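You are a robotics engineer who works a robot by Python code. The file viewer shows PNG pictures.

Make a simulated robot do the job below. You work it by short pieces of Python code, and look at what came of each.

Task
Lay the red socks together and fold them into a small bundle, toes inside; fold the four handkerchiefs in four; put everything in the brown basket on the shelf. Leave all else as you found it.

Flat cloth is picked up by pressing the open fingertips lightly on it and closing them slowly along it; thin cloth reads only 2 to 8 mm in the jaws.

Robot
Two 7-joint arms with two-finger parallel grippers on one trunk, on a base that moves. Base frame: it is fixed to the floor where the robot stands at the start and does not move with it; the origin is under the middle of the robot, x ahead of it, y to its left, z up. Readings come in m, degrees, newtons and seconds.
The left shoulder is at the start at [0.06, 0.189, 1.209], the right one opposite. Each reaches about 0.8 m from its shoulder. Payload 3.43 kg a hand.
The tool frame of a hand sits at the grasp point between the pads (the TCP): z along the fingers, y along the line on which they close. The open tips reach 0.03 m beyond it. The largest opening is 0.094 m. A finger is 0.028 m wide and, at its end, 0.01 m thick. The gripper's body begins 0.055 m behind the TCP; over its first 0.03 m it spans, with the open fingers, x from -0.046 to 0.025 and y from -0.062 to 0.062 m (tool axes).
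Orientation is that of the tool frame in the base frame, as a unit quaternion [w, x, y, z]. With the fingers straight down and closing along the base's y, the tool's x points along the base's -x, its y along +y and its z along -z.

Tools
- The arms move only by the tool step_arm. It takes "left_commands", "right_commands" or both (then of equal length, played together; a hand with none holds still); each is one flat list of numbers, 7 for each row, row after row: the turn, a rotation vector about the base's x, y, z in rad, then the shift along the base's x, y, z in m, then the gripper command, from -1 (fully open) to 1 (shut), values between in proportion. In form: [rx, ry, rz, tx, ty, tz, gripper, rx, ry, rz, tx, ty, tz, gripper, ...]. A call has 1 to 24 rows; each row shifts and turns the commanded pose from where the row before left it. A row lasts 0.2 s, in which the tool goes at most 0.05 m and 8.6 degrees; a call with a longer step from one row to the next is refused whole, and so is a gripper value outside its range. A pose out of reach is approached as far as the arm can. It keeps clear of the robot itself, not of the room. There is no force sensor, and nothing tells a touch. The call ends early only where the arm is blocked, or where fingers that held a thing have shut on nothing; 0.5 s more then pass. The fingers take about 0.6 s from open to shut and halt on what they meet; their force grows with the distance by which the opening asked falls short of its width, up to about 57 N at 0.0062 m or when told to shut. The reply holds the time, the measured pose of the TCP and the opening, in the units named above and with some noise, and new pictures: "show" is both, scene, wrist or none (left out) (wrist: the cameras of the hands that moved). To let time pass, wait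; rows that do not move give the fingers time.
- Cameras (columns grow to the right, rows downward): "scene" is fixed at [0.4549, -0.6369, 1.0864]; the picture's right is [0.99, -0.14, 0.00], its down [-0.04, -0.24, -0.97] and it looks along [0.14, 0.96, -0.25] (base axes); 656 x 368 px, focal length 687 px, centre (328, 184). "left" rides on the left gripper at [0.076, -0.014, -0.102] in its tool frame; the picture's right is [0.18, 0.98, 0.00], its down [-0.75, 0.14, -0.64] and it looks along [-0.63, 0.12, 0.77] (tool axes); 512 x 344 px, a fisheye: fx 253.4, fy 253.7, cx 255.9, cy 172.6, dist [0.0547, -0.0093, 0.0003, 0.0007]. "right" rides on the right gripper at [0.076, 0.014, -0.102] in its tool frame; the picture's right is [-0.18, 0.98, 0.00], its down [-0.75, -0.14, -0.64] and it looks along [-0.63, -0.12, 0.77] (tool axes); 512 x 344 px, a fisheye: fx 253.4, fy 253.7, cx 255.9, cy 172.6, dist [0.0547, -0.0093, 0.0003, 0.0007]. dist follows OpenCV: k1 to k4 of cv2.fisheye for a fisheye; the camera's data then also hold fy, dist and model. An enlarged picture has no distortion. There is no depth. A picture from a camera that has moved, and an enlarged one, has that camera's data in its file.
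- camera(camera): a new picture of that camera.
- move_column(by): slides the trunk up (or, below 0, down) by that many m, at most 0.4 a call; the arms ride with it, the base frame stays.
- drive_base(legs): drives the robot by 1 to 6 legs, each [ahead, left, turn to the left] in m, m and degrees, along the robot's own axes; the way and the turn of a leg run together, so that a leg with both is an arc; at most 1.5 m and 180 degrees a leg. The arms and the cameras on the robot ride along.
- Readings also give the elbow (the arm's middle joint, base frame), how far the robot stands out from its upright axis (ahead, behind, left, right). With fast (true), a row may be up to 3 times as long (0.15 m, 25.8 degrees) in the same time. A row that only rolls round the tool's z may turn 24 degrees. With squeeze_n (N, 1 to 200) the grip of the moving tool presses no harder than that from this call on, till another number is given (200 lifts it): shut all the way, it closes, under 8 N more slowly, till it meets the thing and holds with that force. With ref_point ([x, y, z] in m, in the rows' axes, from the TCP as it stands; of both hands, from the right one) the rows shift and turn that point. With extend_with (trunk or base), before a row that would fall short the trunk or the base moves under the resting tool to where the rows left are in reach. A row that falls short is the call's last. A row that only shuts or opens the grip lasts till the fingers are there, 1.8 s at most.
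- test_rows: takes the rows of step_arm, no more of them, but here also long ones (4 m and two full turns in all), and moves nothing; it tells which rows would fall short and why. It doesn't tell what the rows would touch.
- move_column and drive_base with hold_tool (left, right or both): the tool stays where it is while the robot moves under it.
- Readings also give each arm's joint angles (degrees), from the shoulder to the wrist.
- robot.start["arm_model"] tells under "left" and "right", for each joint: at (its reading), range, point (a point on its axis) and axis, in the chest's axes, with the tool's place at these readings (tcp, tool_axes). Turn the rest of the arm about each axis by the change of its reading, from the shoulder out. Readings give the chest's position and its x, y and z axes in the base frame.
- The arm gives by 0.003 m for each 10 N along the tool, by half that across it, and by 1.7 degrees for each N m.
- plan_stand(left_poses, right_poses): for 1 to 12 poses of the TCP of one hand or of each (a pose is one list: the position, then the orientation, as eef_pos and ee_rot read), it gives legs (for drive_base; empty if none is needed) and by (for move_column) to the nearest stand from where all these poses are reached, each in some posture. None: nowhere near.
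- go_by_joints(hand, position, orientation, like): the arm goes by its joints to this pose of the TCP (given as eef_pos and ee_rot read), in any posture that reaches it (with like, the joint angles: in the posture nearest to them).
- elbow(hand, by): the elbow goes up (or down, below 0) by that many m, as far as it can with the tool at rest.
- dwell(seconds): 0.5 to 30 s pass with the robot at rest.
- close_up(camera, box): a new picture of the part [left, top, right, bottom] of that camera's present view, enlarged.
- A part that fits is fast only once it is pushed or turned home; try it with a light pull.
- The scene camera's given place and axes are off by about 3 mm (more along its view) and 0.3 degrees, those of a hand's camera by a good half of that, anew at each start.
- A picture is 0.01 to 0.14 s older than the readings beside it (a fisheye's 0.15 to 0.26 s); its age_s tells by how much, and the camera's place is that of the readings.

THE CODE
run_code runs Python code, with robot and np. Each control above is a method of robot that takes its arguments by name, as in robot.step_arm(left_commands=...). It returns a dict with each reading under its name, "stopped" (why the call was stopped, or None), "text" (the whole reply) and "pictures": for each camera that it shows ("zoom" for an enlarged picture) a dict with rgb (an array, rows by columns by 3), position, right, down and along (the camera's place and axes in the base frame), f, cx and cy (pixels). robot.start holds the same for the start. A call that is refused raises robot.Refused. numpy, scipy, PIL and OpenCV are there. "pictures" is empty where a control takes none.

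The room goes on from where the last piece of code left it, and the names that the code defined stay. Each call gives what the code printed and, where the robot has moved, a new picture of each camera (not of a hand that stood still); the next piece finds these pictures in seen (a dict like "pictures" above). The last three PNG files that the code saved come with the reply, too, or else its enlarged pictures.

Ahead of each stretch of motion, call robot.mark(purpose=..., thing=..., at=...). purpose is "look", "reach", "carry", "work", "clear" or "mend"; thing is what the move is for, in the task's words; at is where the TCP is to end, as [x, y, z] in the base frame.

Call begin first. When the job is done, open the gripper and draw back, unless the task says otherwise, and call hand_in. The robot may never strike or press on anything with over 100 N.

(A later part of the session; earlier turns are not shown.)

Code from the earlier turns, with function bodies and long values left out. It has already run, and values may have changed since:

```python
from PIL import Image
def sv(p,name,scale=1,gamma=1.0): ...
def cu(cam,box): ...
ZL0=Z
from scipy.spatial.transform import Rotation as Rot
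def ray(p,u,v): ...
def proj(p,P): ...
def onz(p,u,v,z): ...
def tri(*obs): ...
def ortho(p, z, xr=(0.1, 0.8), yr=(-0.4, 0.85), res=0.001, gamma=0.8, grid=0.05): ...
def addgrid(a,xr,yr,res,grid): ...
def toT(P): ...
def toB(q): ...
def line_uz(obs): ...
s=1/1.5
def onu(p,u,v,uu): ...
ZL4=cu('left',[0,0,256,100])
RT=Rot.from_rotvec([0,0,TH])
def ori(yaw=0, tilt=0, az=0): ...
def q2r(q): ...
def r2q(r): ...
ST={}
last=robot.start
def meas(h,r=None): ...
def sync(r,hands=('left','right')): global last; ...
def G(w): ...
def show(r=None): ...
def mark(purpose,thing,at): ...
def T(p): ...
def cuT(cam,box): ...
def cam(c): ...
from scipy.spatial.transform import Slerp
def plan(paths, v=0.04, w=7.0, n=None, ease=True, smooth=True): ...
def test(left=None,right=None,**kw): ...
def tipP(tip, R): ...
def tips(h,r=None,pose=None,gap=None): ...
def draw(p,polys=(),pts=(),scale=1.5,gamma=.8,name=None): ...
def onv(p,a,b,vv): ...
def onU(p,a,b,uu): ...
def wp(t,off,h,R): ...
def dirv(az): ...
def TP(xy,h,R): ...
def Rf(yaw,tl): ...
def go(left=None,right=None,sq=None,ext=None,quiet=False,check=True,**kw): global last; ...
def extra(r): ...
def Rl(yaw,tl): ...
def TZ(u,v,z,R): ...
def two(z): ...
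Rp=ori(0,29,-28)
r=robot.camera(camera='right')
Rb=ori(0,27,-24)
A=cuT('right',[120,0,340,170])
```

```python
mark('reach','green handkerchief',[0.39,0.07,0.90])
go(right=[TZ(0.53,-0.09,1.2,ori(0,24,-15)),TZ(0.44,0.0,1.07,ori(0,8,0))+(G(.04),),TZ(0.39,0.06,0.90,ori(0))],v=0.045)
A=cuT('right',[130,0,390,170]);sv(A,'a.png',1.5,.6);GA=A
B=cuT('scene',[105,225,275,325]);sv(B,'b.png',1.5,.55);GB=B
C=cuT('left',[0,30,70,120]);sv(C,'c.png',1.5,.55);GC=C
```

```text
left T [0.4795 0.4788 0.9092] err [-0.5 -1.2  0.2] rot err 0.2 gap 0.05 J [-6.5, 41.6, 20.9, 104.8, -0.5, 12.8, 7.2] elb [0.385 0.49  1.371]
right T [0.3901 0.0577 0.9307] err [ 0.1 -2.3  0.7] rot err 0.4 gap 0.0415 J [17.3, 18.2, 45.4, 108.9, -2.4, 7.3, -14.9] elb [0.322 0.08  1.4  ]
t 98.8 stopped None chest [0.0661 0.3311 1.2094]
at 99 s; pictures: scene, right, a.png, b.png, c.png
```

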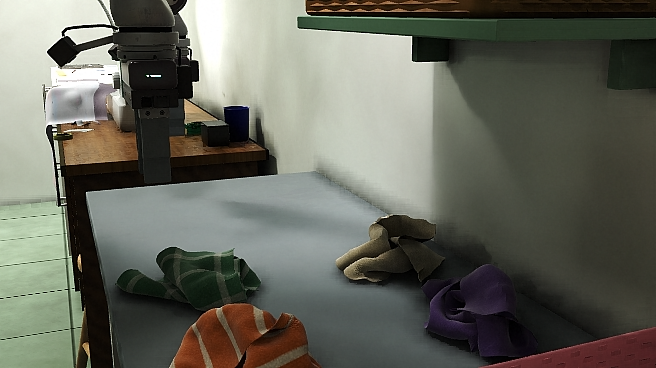

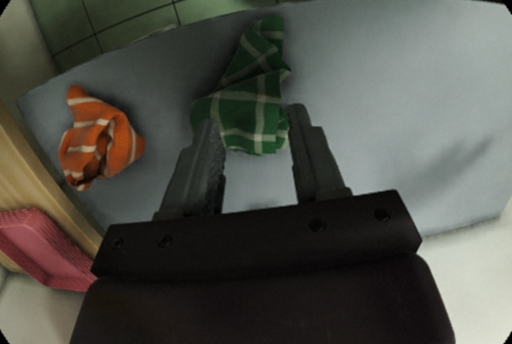

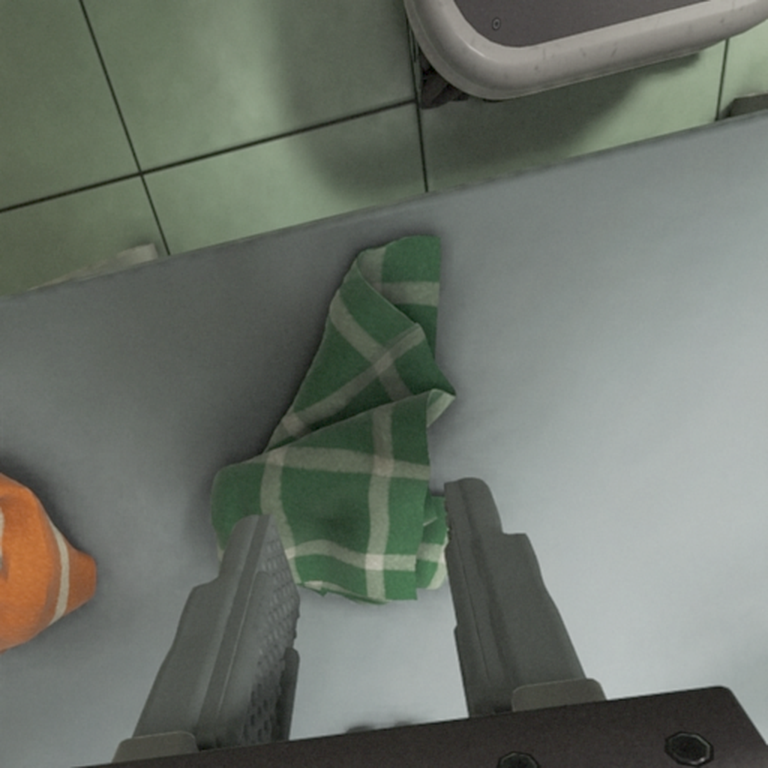

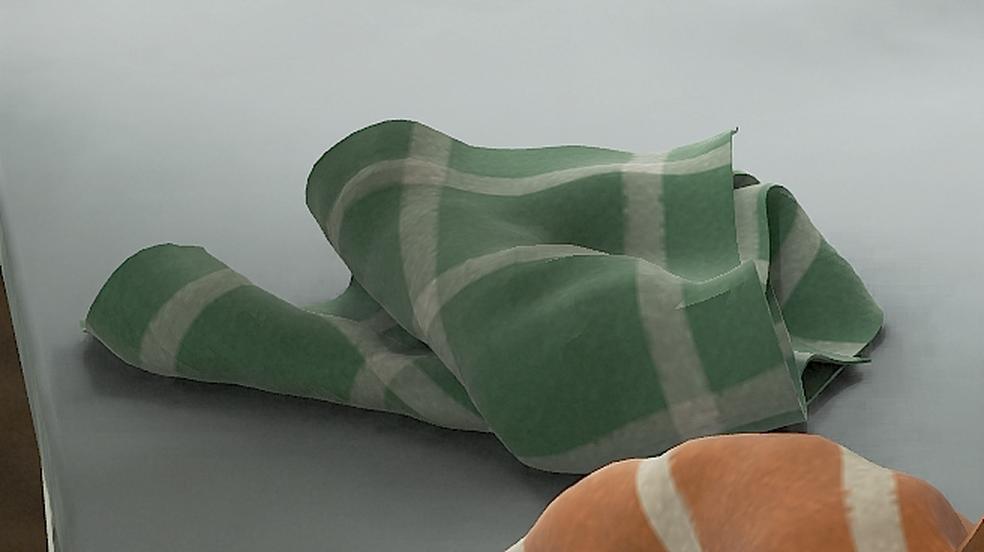

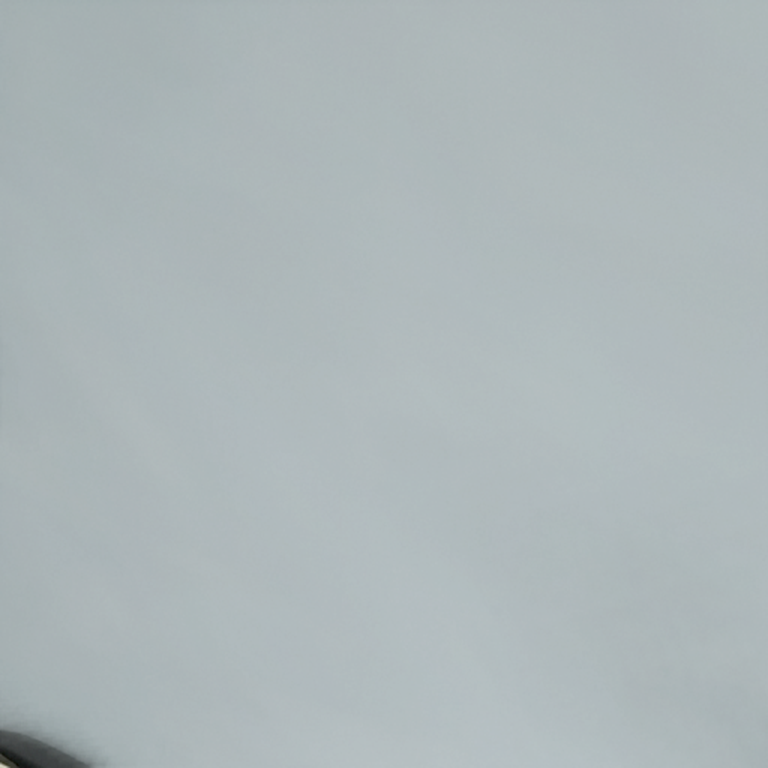

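```python
A=cuT('right',[215,5,315,100]);sv(A,'a.png',1.8,.6);GA1=A
A=cuT('right',[195,70,305,170]);sv(A,'b.png',1.8,.6);GA2=A
def around(camn,P,half,p=None):
    # close-up about a 3D point; half = half-size in px of the raw picture
    p=p or cam(camn);uv=proj(p,np.array(P,float));H,Wd=p['rgb'].shape[:2];hy=half*(368/656 if camn=='scene' else 1)
    b=[max(0,uv[0]-half),max(0,uv[1]-hy),min(Wd,uv[0]+half),min(H,uv[1]+hy)]
    print(camn,'at',uv.round(0),'box',np.round(b))
    return cuT(camn,[int(round(x)) for x in b])
print(proj(cam('left'),np.array([0.43,0.05,0.78])))
print('C2',tri((GB,737*s,129*s),(GA,416*s,599*s)))
C=cuT('left',[0,0,110,170]);sv(C,'c.png',1.8,.55);GC=C
```

```text
[-55.6434  30.9837]
C2 (array([0.4822, 0.0631, 0.8017]), [0.0007, 0.0007])
at 99 s; pictures: a.png, b.png, c.png
```

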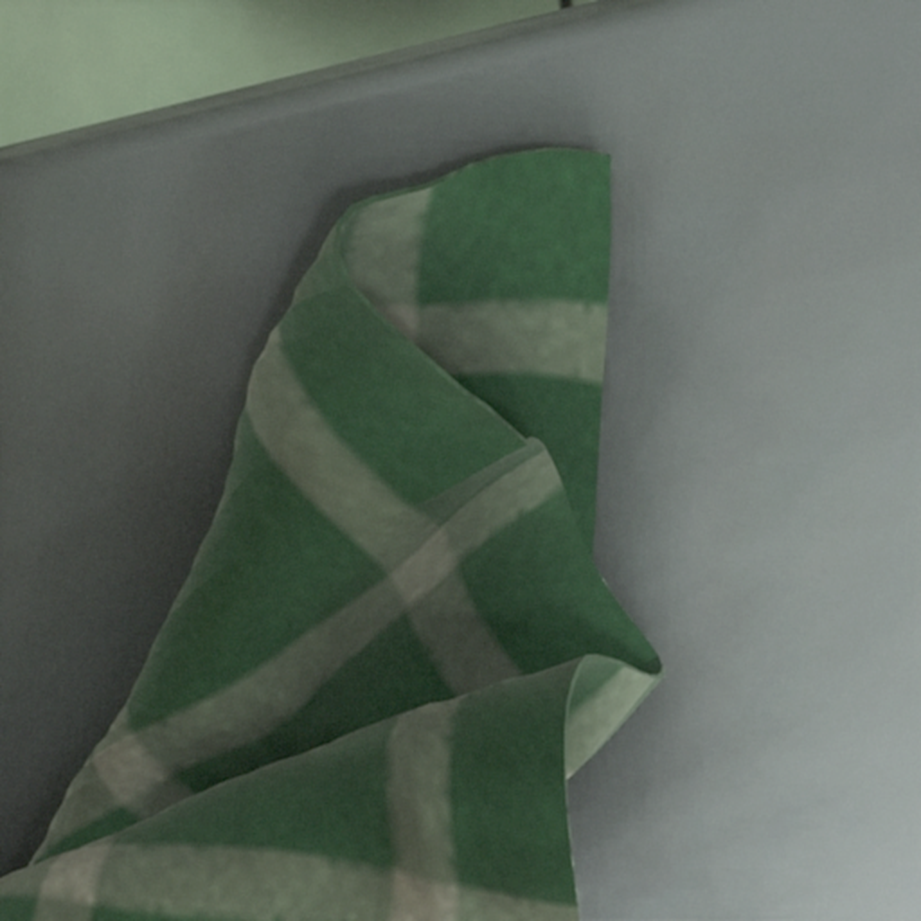

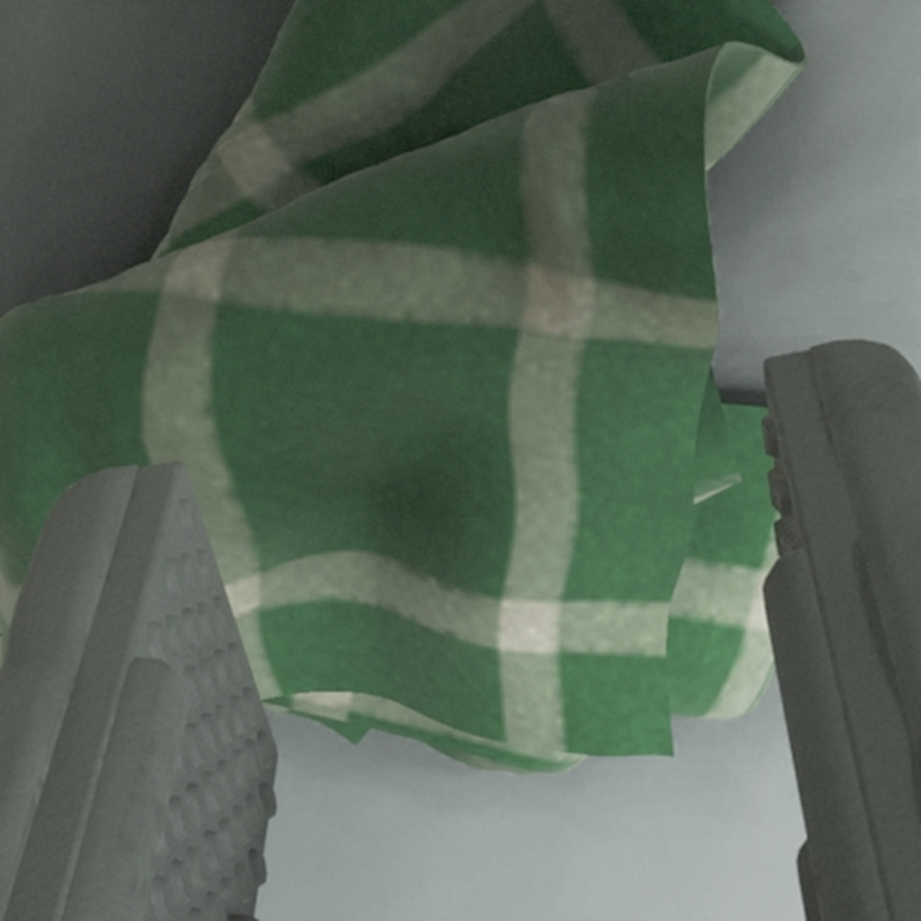

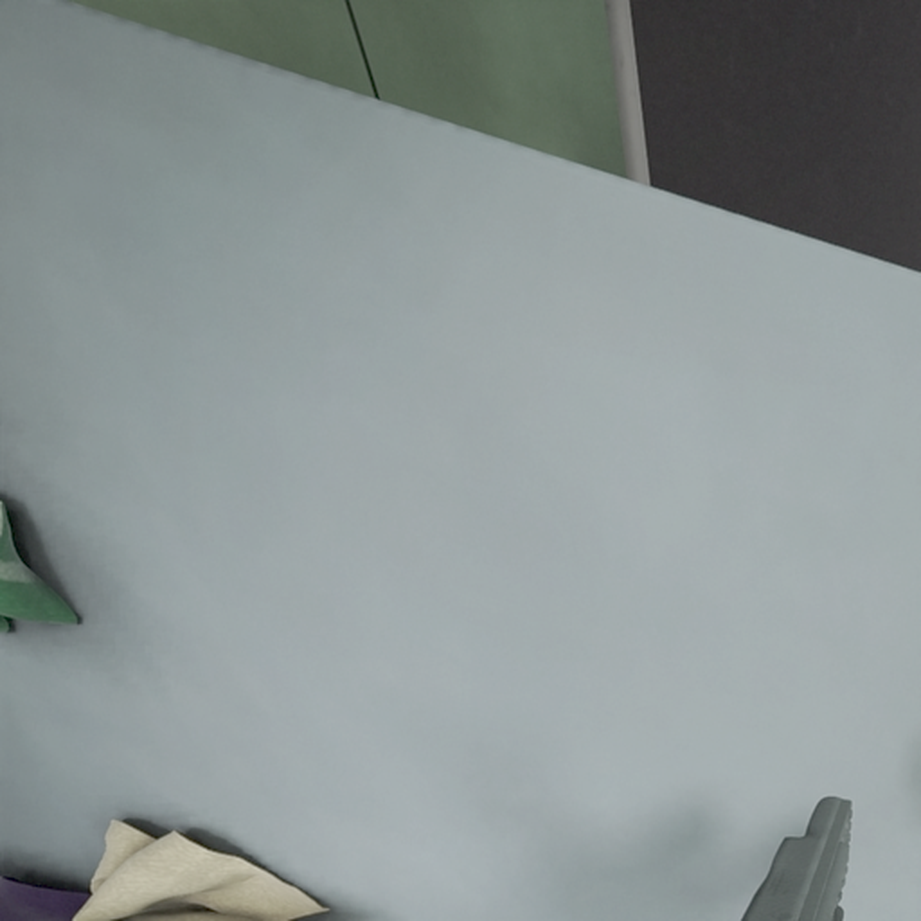

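```python
s8=1/1.8
print('C1',tri((GA1,610*s8,154*s8),(GB,82*s,325*s)), onz(GA1,610*s8,154*s8,0.761))
print('hump',tri((GA1,350*s8,208*s8),(GB,88*s,318*s)),tri((GA1,532*s8,440*s8),(GB,205*s,248*s)))
print('C2',tri((GA2,673*s8,755*s8),(GB,737*s,129*s)))
print('s1 edge',tri((GA2,667*s8,627*s8),(GB,645*s,153*s)),'s1 x',tri((GA2,528*s8,627*s8),(GB,642*s,170*s)),'s1b edge',tri((GA2,533*s8,755*s8),(GB,732*s,150*s)))
ZL4T=T(ZL4);ZL0T=T(ZL0)
sv(ortho(GA,.763,(0.31,0.53),(-0.06,0.16),0.0003,gamma=.6,grid=.02),'a.png')
draw(ZL0T,pts=[np.array([0.4822,0.0631,0.8017]),onz(GA1,610*s8,154*s8,0.761)],scale=2.2,name='b.png')
Image.open('b.png').crop((0,250,300,850)).resize((500,1000),Image.LANCZOS).save('b.png')
```

```text
C1 (array([0.3429, 0.0929, 0.7651]), [0.0007, 0.0007]) [0.3441 0.0932 0.761 ]
hump (array([0.3419, 0.0632, 0.7781]), [0.0, 0.0]) (array([0.3677, 0.0796, 0.784 ]), [0.0006, 0.0006])
C2 (array([0.4825, 0.0634, 0.8017]), [0.0005, 0.0005])
s1 edge (array([0.4625, 0.0654, 0.7985]), [0.0001, 0.0001]) s1 x (array([0.4576, 0.0469, 0.8013]), [0.0002, 0.0002]) s1b edge (array([0.4768, 0.0441, 0.8042]), [0.0003, 0.0003])
at 99 s; pictures: a.png, b.png
```

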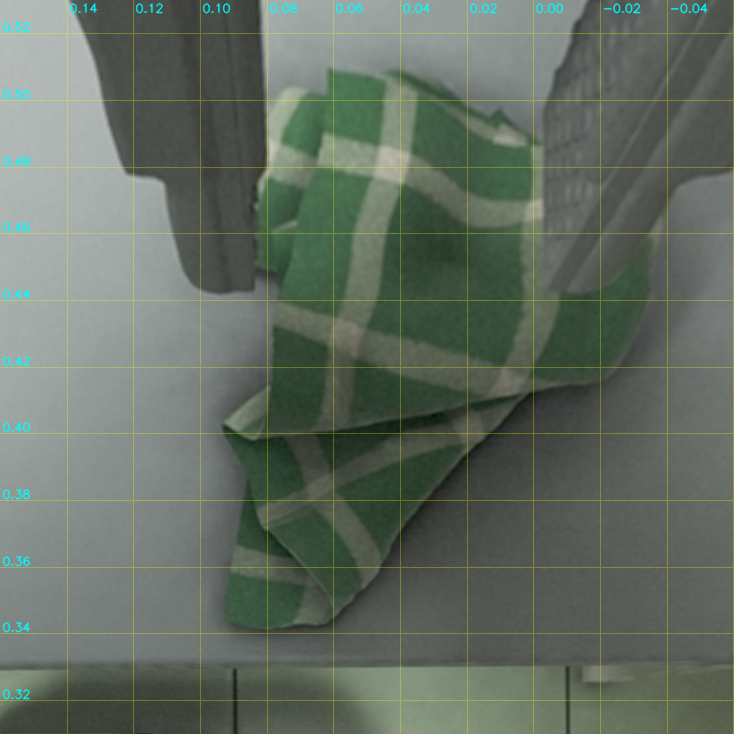

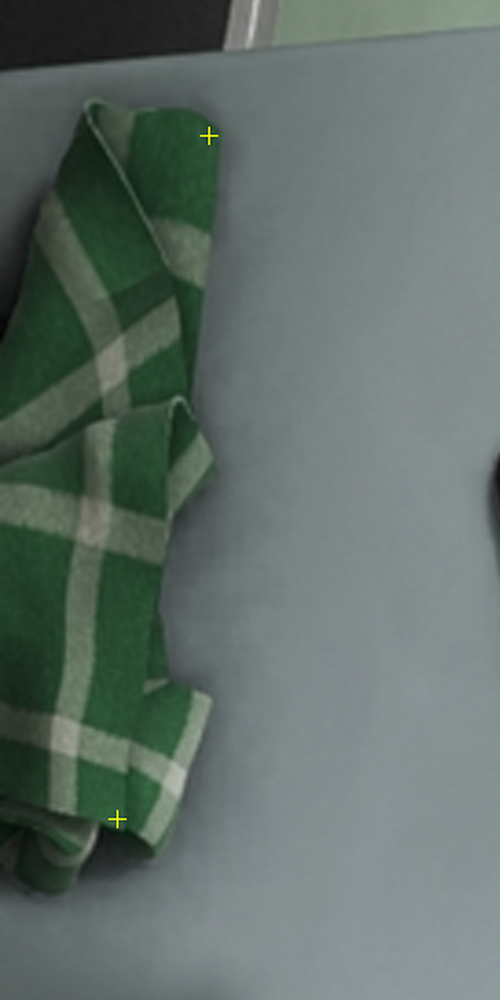

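```python
RLs=ori(0,65,-90)
mark('reach','green handkerchief corner',tipP([0.474,0.048,0.801],RLs))
go(left=[TZ(0.475,0.25,0.85,ori(0,35,-90))+(G(.03),),TZ(0.474,0.10,0.808,RLs)+(G(.02),)],v=0.04)
A=cuT('left',[150,10,340,190]);draw(A,tips('left'),pts=[np.array([0.4825,0.0634,0.8017]),np.array([0.4768,0.0441,0.8042])],name='a.png',gamma=.55,scale=1.8);GA3=A
B=cuT('scene',[175,205,295,315]);draw(B,tips('left'),name='b.png',gamma=.55)
```

```text
left T [0.4729 0.1256 0.8206] err [-1.1 -1.6 -0.1] rot err 0.4 gap 0.021 J [-30.8, 72.3, 49.9, 35.0, 108.9, 55.0, -65.9] elb [0.354 0.383 1.145]
right T [0.3899 0.0572 0.9306] err [-0.1 -2.8  0.6] rot err 0.4 gap 0.0415 J [17.3, 18.2, 45.4, 108.9, -2.6, 7.2, -14.7] elb [0.322 0.08  1.4  ]
t 101.5 stopped None chest [0.0664 0.3302 1.2096]
at 101 s; pictures: scene, left, a.png, b.png
```

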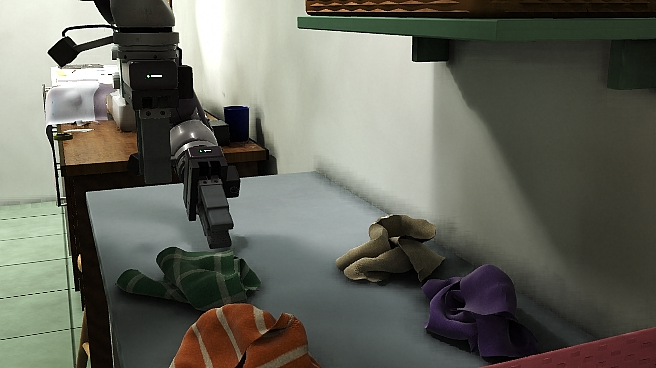

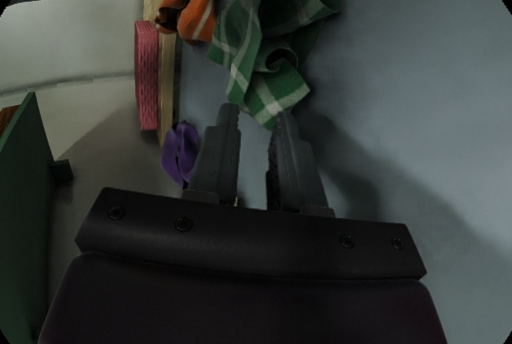

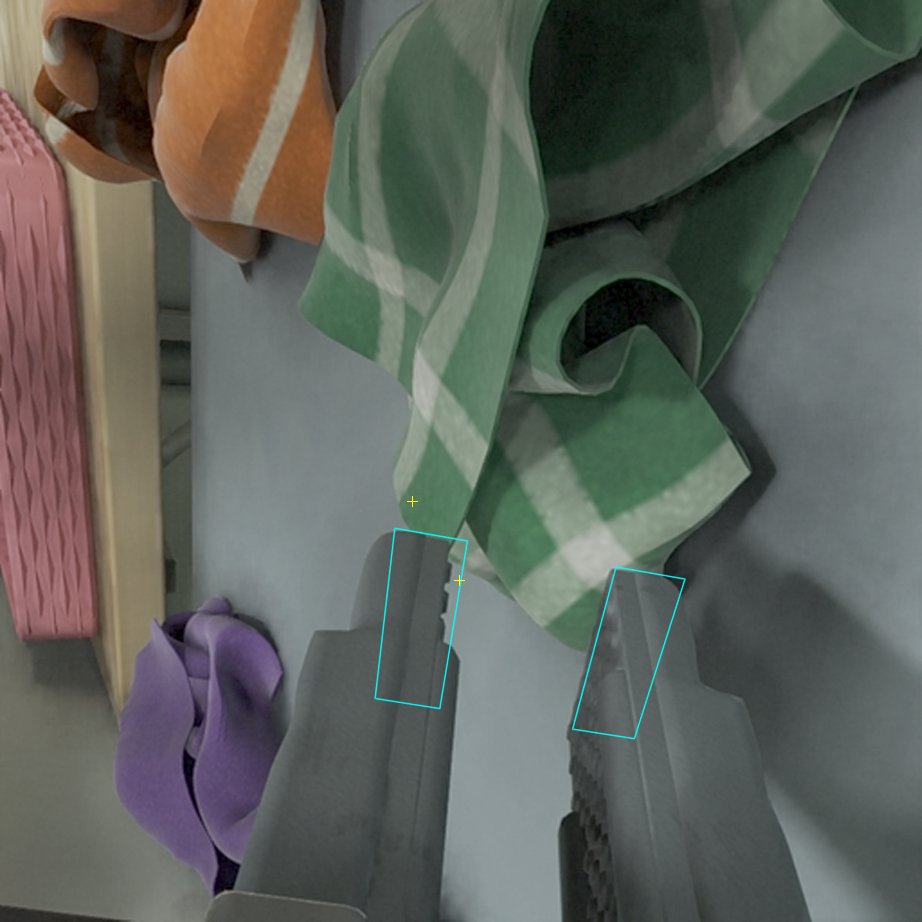

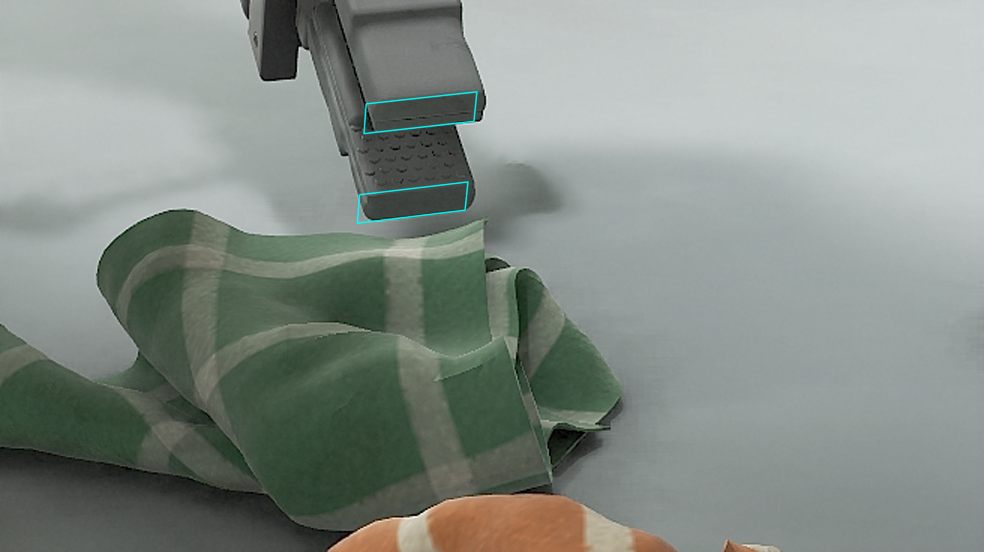

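```python
go(left=[TZ(0.473,0.062,0.8055,RLs),TZ(0.473,0.044,0.803,RLs)],v=0.015)
A=cuT('left',[190,50,330,190]);draw(A,name='a.png',gamma=.55,scale=1.8)
B=cuT('scene',[175,215,295,315]);draw(B,name='b.png',gamma=.55)
```

```text
left T [0.4727 0.0693 0.8153] err [-0.3 -1.9 -0.4] rot err 0.1 gap 0.021 J [-37.2, 80.6, 41.3, 28.9, 110.9, 50.3, -59.8] elb [0.342 0.355 1.123]
right T [0.3901 0.0572 0.9305] err [ 0.1 -2.8  0.5] rot err 0.4 gap 0.0415 J [17.3, 18.2, 45.4, 108.9, -2.6, 7.3, -14.7] elb [0.322 0.08  1.4  ]
t 102.9 stopped None chest [0.0665 0.3301 1.2096]
at 103 s; pictures: scene, left, a.png, b.png
```

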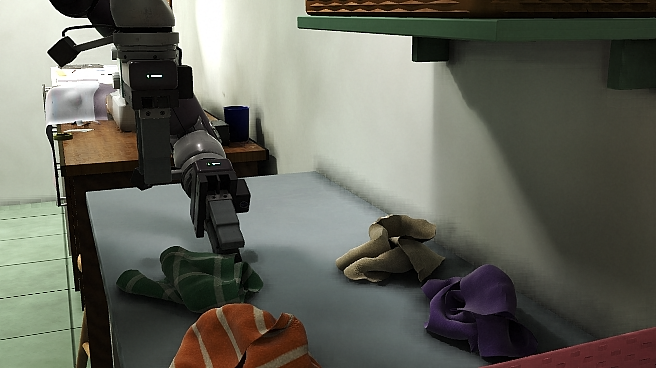

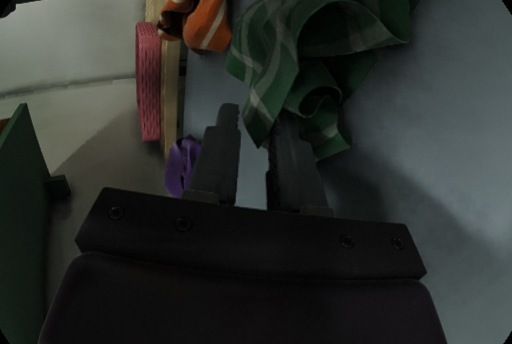

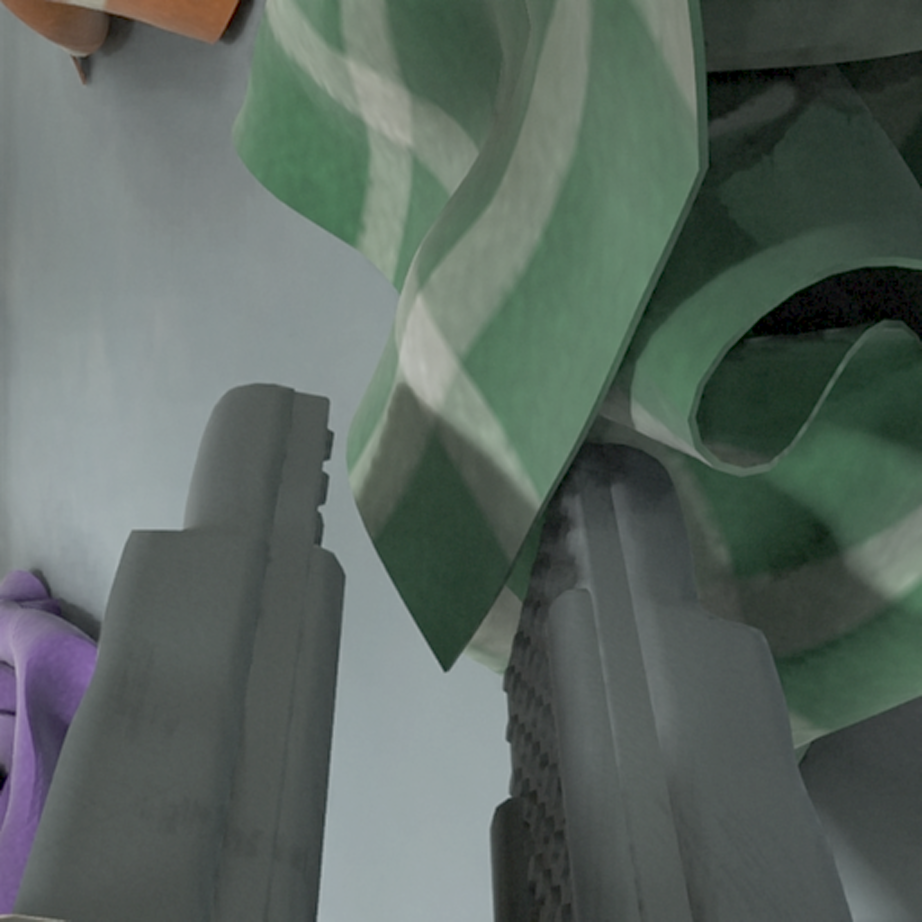

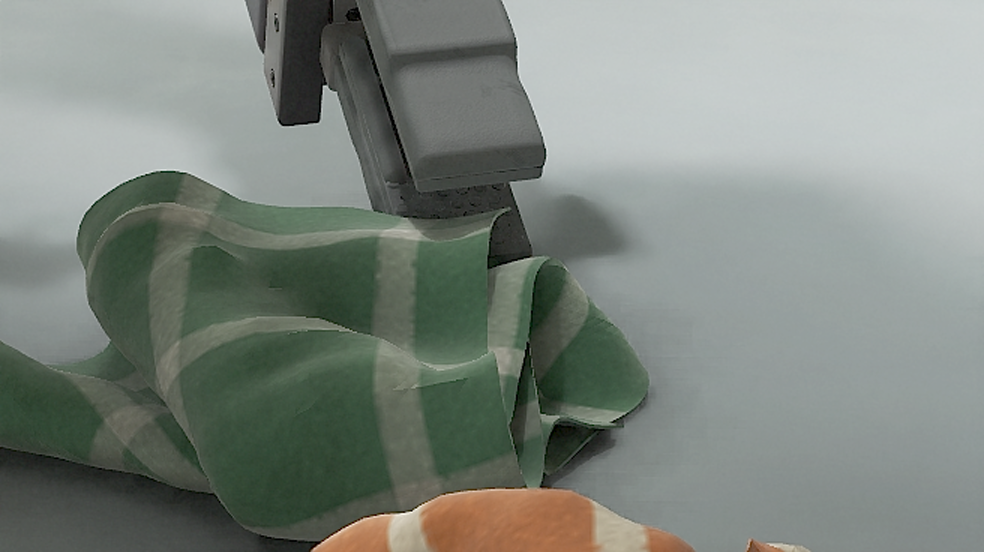

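```python
go(left=[TZ(0.473,0.042,0.8005,RLs)+(G(.004),),TZ(0.473,0.043,0.803,RLs)+(1,)],n=[2,2],ease=False,sq=30,quiet=True)
Rr=ori(45,8,45);Rl2=ori(0,52,-90)
mark('reach','green handkerchief second corner',TP([0.348,0.088],0.002,Rr))
go(left=[TZ(0.485,0.07,0.85,ori(0,60,-90)),TZ(0.50,0.115,0.875,Rl2)],right=[TZ(0.365,0.06,0.87,ori(22,4,22)),TZ(0.34,0.08,0.82,Rr)+(G(.028),)],v=0.025)
A=cuT('right',[150,0,350,190]);draw(A,name='a.png',gamma=.55,scale=1.5);GA4=A
B=cuT('scene',[95,150,305,330]);draw(B,name='b.png',gamma=.55);GB4=B
```

```text
left T [0.4992 0.1373 0.8941] err [-0.8 -1.3  0.6] rot err 0.4 gap 0.0018 J [-30.5, 51.4, 49.5, 50.6, 95.1, 42.6, -52.9] elb [0.36  0.38  1.243]
right T [0.3375 0.0747 0.8502] err [ 0.5 -2.3  0.5] rot err 0.5 gap 0.0295 J [23.9, -0.3, 94.3, 81.7, 79.5, 7.2, -148.2] elb [0.266 0.08  1.321]
t 107.3 stopped None chest [0.0662 0.3306 1.2076]
at 107 s; pictures: scene, right, left, a.png, b.png
```

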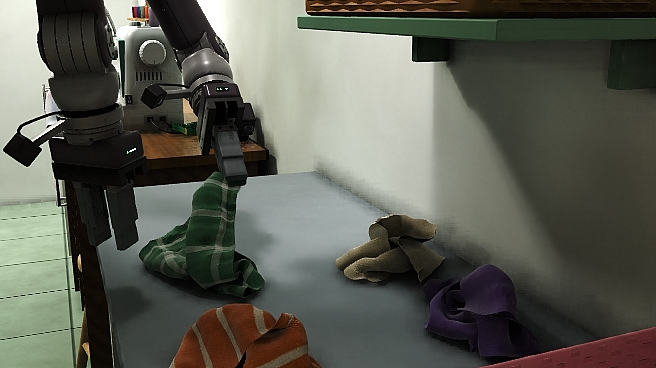

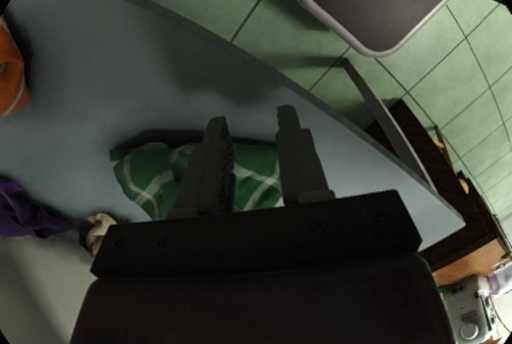

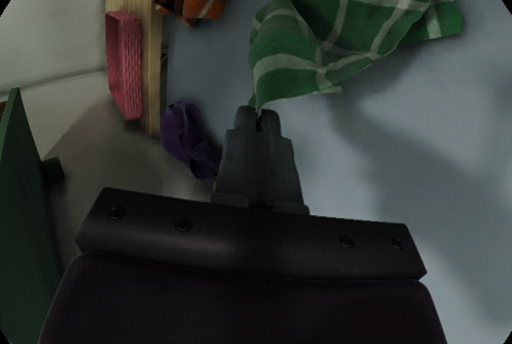

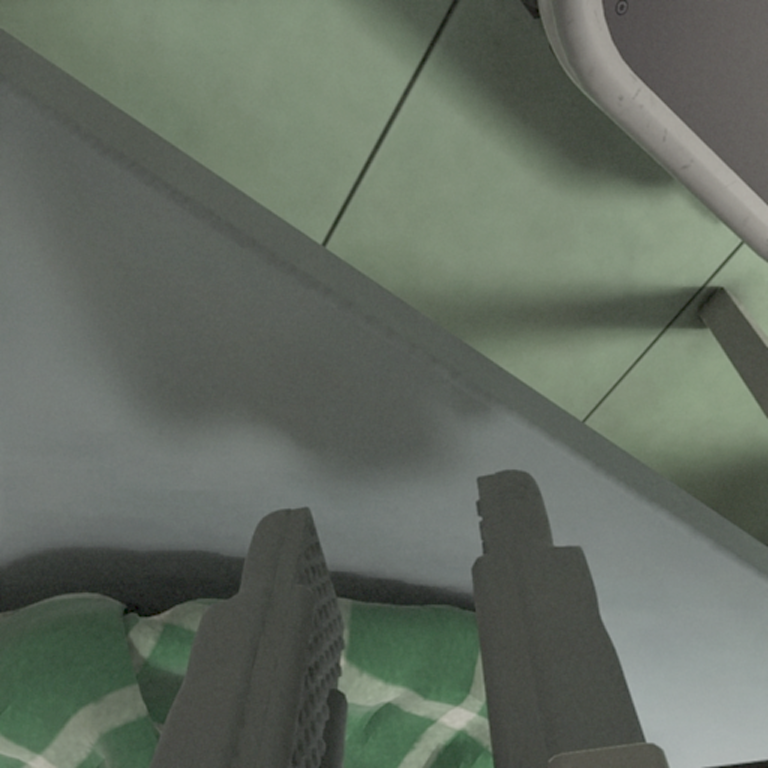

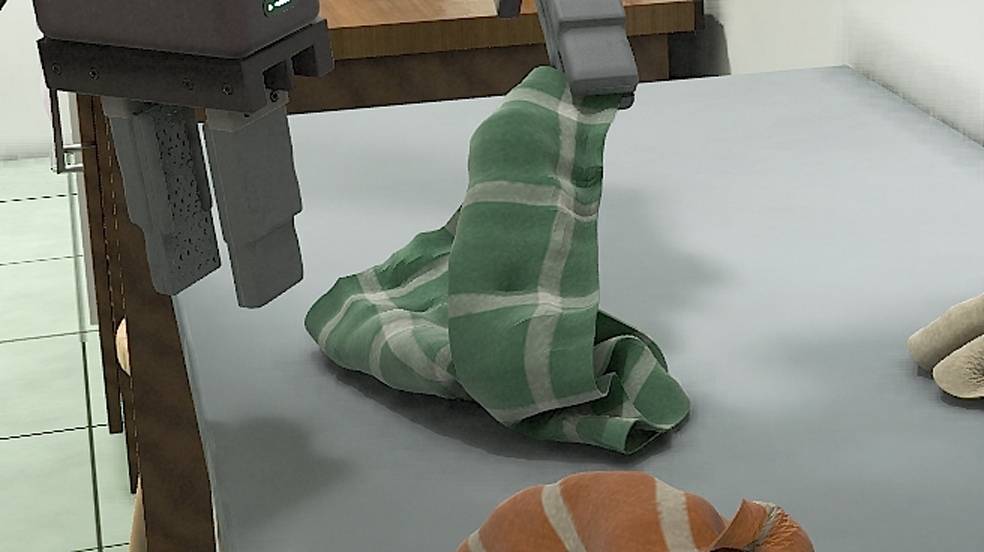

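```python
A=cuT('left',[240,0,490,130]);draw(A,name='a.png',gamma=.55,scale=1.8);GA5=A
B=cuT('scene',[125,215,225,295]);draw(B,name='b.png',gamma=.55);GB5=B
```

```text
at 107 s; pictures: a.png, b.png
```

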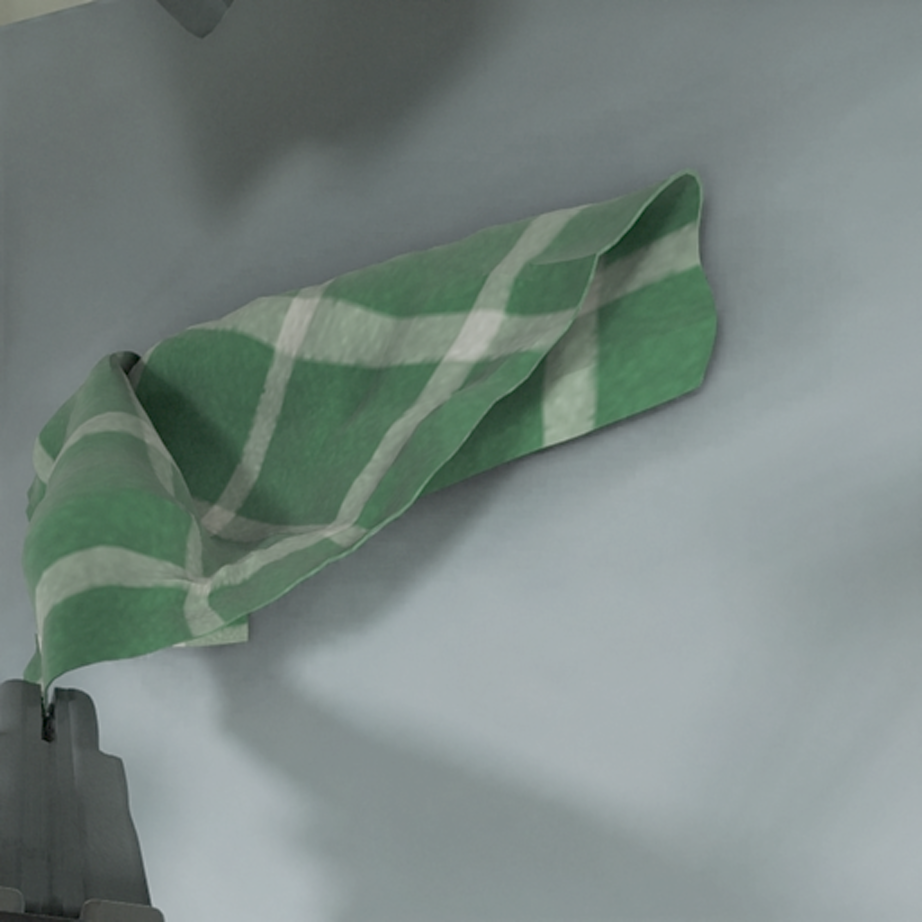

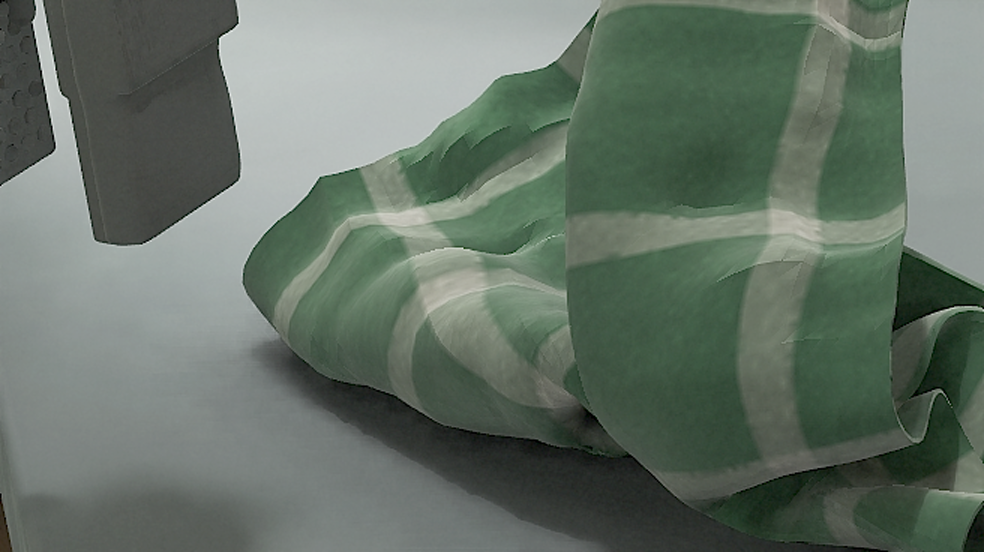

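```python
for nm,uv in dict(C1=(701,386),e2=(716,320),e2b=(700,265),s=(545,445),s2=(597,428),far=(425,494)).items(): print(nm,onz(GA5,uv[0]*s8,uv[1]*s8,0.762))
print('fold',tri((GA5,690*s8,171*s8),(GB5,244*s,275*s)),'kink',tri((GA5,598*s8,255*s8),(GB5,320*s,178*s)),tri((GA5,528*s8,376*s8),(GB5,497*s,78*s)))
print(GA5['position'])
sv(ortho(GA5,.762,(0.33,0.51),(0.05,0.23),0.0003,gamma=.6,grid=.02),'a.png')
```

```text
C1 [0.402  0.1737 0.762 ]
e2 [0.3917 0.1685 0.762 ]
e2b [0.3838 0.1598 0.762 ]
s [0.417  0.1527 0.762 ]
s2 [0.4119 0.1608 0.762 ]
far [0.4333 0.1316 0.762 ]
fold (array([0.3758, 0.1525, 0.7776]), [0.0014, 0.0014]) kink (array([0.3909, 0.1512, 0.7954]), [0.0013, 0.0013]) (array([0.4178, 0.1551, 0.8104]), [0.0088, 0.0088])
[0.4228 0.209  0.9698]
at 107 s; pictures: a.png
```

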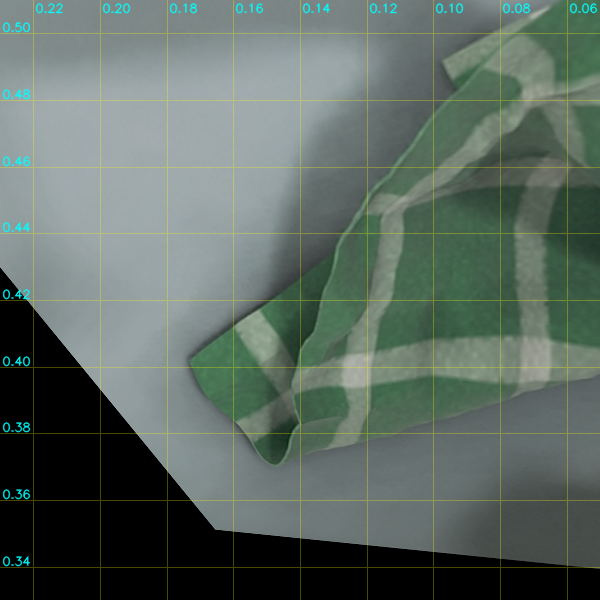

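```python
def pt(az,tl,roll=0):
    # fingers toward azimuth az, tl from vertical; roll=0: camera beneath/behind, jaws close horizontally
    return ori(az+roll,tl,az)
mark('carry','green handkerchief',[0.53,0.38,1.10])
Lp=[TZ(0.51,0.19,0.97,ori(15,32,-80)),TZ(0.525,0.30,1.05,ori(40,15,-50)),TZ(0.53,0.38,1.07,ori(60,12,-15))]
Rp_=[TZ(0.35,0.08,0.84,pt(48,20)),TZ(0.385,0.14,0.86,pt(53,40)),TZ(0.42,0.21,0.865,pt(55,58))+(G(.045),)]
go(left=Lp,right=Rp_,v=0.035)
A=cuT('right',[130,10,380,200]);draw(A,name='a.png',gamma=.55,scale=1.7);GA6=A
B=cuT('scene',[90,10,330,260]);draw(B,name='b.png',gamma=.55,scale=1.8);GB6=B
C=cuT('left',[150,10,360,190]);draw(C,name='c.png',gamma=.55,scale=1.5);GC6=C
```

```text
Traceback (most recent call last):
  File "code53", line 8, in <module>
    go(left=Lp,right=Rp_,v=0.035)
    ~~^^^^^^^^^^^^^^^^^^^^^^^^^^^
  File "code30", line 12, in go
    raise RuntimeError('not moved: '+t['text'])
RuntimeError: not moved: right hand would fall short: row 9, 10, 11 (row 9: joint 3, 7 at its end (1 is at the shoulder); short by 0.019 m and 6.0 degrees; another posture of the arm reaches the last pose; with extend_with the robot looks for a place from which the rows are in reach)
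at 107 s; pictures: scene
```

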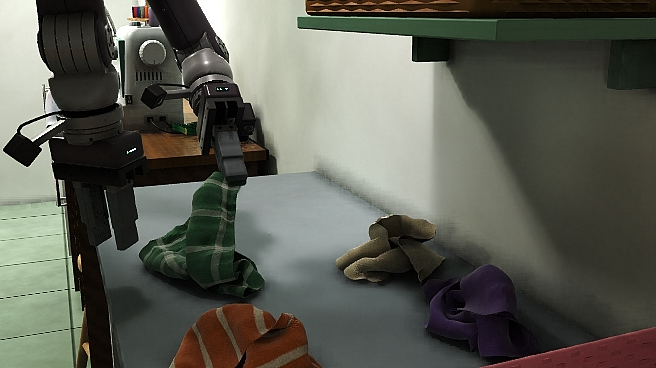

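```python
AM=robot.start['arm_model']
def chestT(r=None):
    r=r or last
    return toT(np.array(r['chest position'])),RT.inv()*Rot.from_matrix(np.array(r['chest axes']).T)
def fk(h,q,chest=None,pts=False):
    m=AM[h];P=np.array(m['point'],float);Ax=np.array(m['axis'],float);Ax/=np.linalg.norm(Ax,axis=1)[:,None]
    Rm=np.eye(3);t=np.zeros(3);out=[];axs=[]
    for i in range(7):
        out.append(Rm@P[i]+t);axs.append(Rm@Ax[i])
        Ri=Rot.from_rotvec(Ax[i]*np.radians(q[i]-m['at'][i])).as_matrix()
        t=t+Rm@(P[i]-Ri@P[i]);Rm=Rm@Ri
    p=Rm@np.array(m['tcp'])+t;R=Rm@np.array(m['tool_axes']).T
    cp,cR=chest or chestT();C=cR.as_matrix()
    if pts: return C@p+cp,C@R,np.array(out)@C.T+cp,np.array(axs)@C.T
    return C@p+cp,Rot.from_matrix(C@R)
for h in('left','right'):
    p,R=fk(h,last[h+'_joint angles']);pm,Rm_=meas(h);print(p-pm,np.degrees((R*Rm_.inv()).magnitude()))
def ik(h,p,R,q0,chest=None,it=60):
    q=np.array(q0,float);rg=np.array(AM[h]['range']);Rt=R.as_matrix()
    for _ in range(it):
        pc,Rc,P,Ax=fk(h,q,chest,True)
        e=np.r_[p-pc,0.3*Rot.from_matrix(Rt@Rc.T).as_rotvec()]
        if np.linalg.norm(e)<2e-4:break
        J=np.vstack([np.cross(Ax,pc-P).T,0.3*Ax.T]);free=np.ones(7,bool)
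        for _2 in range(3):
            Jf=J*free;dq=np.degrees(Jf.T@np.linalg.solve(Jf@Jf.T+1e-4*np.eye(6),e))
            bad=((q<=rg[:,0]+1e-6)&(dq<0))|((q>=rg[:,1]-1e-6)&(dq>0))
            if not bad.any():break
            free&=~bad
        dq*=min(1,12/max(1e-9,abs(dq).max()));q=np.clip(q+dq,rg[:,0],rg[:,1])
    return q,np.linalg.norm(e)
def sim(h,wps,q0=None,chest=None,steps=5,verbose=True,start=None):
    q=np.array(q0 if q0 is not None else last[h+'_joint angles']);p0,R0_=start or fk(h,q,chest);ok=True
    for w in wps:
        p1=w[0] if w[0] is not None else p0;R1_=w[1] if len(w)>1 and w[1] is not None else R0_;worst=0
        sl=Slerp([0,1],Rot.concatenate([R0_,R1_]))
        for a in np.linspace(0,1,steps+1)[1:]:
            q,e=ik(h,p0+(p1-p0)*a,sl(a),q,chest);worst=max(worst,e)
        p0,R0_=p1,R1_;ok&=worst<2e-3
        if verbose:
            P=fk(h,q,chest,True)[2];print(h,np.round(p1,3),'q',q.round(0),'err %.4f'%worst,'wrist',P[5].round(3),'elb',P[3].round(3))
    return q if verbose else (ok,q)
sim('right',Rp_);sim('left',Lp)
for az,tl,u,v in[(30,55,.47,.25),(40,55,.47,.25),(50,55,.47,.27),(60,55,.5,.3),(70,55,.5,.3),(90,55,.5,.3),(0,60,.5,.3)]:
    print(az);sim('right',[TZ(u,v,.865,pt(az,tl))],steps=10)
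```

```text
[-0.0012  0.0002  0.0009] 0.06715950243960819
[-0.0021  0.0002  0.0005] 0.16295939903274878
right [0.343 0.072 0.868] q [  35.   -3.   95.   82.   81.   20. -163.] err 0.0001 wrist [0.296 0.02  1.061] elb [0.245 0.056 1.326]
right [0.373 0.125 0.883] q [  35.    3.   95.   78.   85.   40. -172.] err 0.0061 wrist [0.299 0.016 1.042] elb [0.255 0.048 1.31 ]
right [0.405 0.189 0.881] q [  26.   16.   95.   65.   93.   55. -172.] err 0.0277 wrist [0.33  0.04  1.002] elb [0.285 0.062 1.27 ]
left [0.507 0.206 0.995] q [-29.  31.  35.  81.  66.  27. -14.] err 0.0001 wrist [0.488 0.313 1.169] elb [0.334 0.4   1.377]
left [0.52  0.306 1.079] q [-25.  27.  11. 101.  13.  29.  55.] err 0.0001 wrist [0.486 0.347 1.277] elb [0.3   0.435 1.456]
left [0.524 0.382 1.099] q [-19.  22.  10. 106.  -2.  31.  81.] err 0.0000 wrist [0.483 0.393 1.3  ] elb [0.285 0.462 1.474]
30
right [0.449 0.238 0.882] q [  -0.   12.   95.   73.  144.   52. -172.] err 0.0407 wrist [0.334 0.142 1.014] elb [0.298 0.142 1.285]
40
right [0.451 0.234 0.882] q [   6.   14.   95.   68.  128.   52. -172.] err 0.0289 wrist [0.348 0.117 1.01 ] elb [0.299 0.122 1.278]
50
right [0.454 0.251 0.882] q [   5.   16.   95.   64.  119.   52. -172.] err 0.0151 wrist [0.36  0.118 1.005] elb [0.302 0.124 1.271]
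60
right [0.488 0.279 0.882] q [   2.   22.   93.   52.  109.   50. -166.] err 0.0001 wrist [0.404 0.133 1.   ] elb [0.311 0.136 1.256]
70
right [0.492 0.277 0.882] q [   4.   27.   90.   46.   93.   52. -159.] err 0.0001 wrist [0.434 0.119 1.   ] elb [0.321 0.127 1.248]
90
right [0.5   0.275 0.882] q [   5.   71.    4.   98.   81.   55. -172.] err 0.0040 wrist [0.5   0.109 1.002] elb [0.435 0.115 1.267]
0
right [0.474 0.3   0.88 ] q [  -7.   16.   95.   68.  164.   55. -172.] err 0.1270 wrist [0.341 0.166 1.001] elb [0.302 0.161 1.27 ]
at 107 s; pictures: none, as the robot has not moved
```

```python
def gj(h,pose,like,g=None):
    global last
    p,R=pose[:2];q,e=ik(h,p,R,like);print('like',q.round(0),e)
    r=robot.go_by_joints(hand=h,position=[float(x) for x in toB(p)],orientation=r2q(RT*R),like=[float(x) for x in q]);last=r
    ST[h]=[np.array(p),R,ST[h][2]]
    if extra(r):print('NOTE',extra(r))
    show();return r
go(left=Lp,v=0.035)
pose=TZ(0.45,0.23,0.865,pt(55,58))
print(ik('right',*pose,[10,30,70,70,-65,-55,0]))
B=cuT('scene',[90,10,330,260]);draw(B,name='b.png',gamma=.55,scale=1.8);GB6=B
C=cuT('left',[150,10,360,190]);draw(C,name='c.png',gamma=.55,scale=1.5);GC6=C
```

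```text
left T [0.5239 0.3807 1.0997] err [-0.1 -1.   0.4] rot err 0.4 gap 0.0018 J [-19.6, 20.8, 10.7, 105.1, -1.9, 31.8, 81.3] elb [0.284 0.464 1.474]
right T [0.3372 0.0746 0.8501] err [ 0.1 -2.4  0.4] rot err 0.5 gap 0.0295 J [24.0, -0.4, 94.3, 81.6, 79.3, 7.2, -148.1] elb [0.265 0.079 1.321]
t 110.1 stopped None chest [0.066  0.3311 1.2076]
(array([ 19.3464,  29.7286,  78.9831,  77.0988, -71.1454, -59.669 ,  -6.4965]), np.float64(2.291403025387829e-06))
at 110 s; pictures: scene, left, b.png, c.png
```

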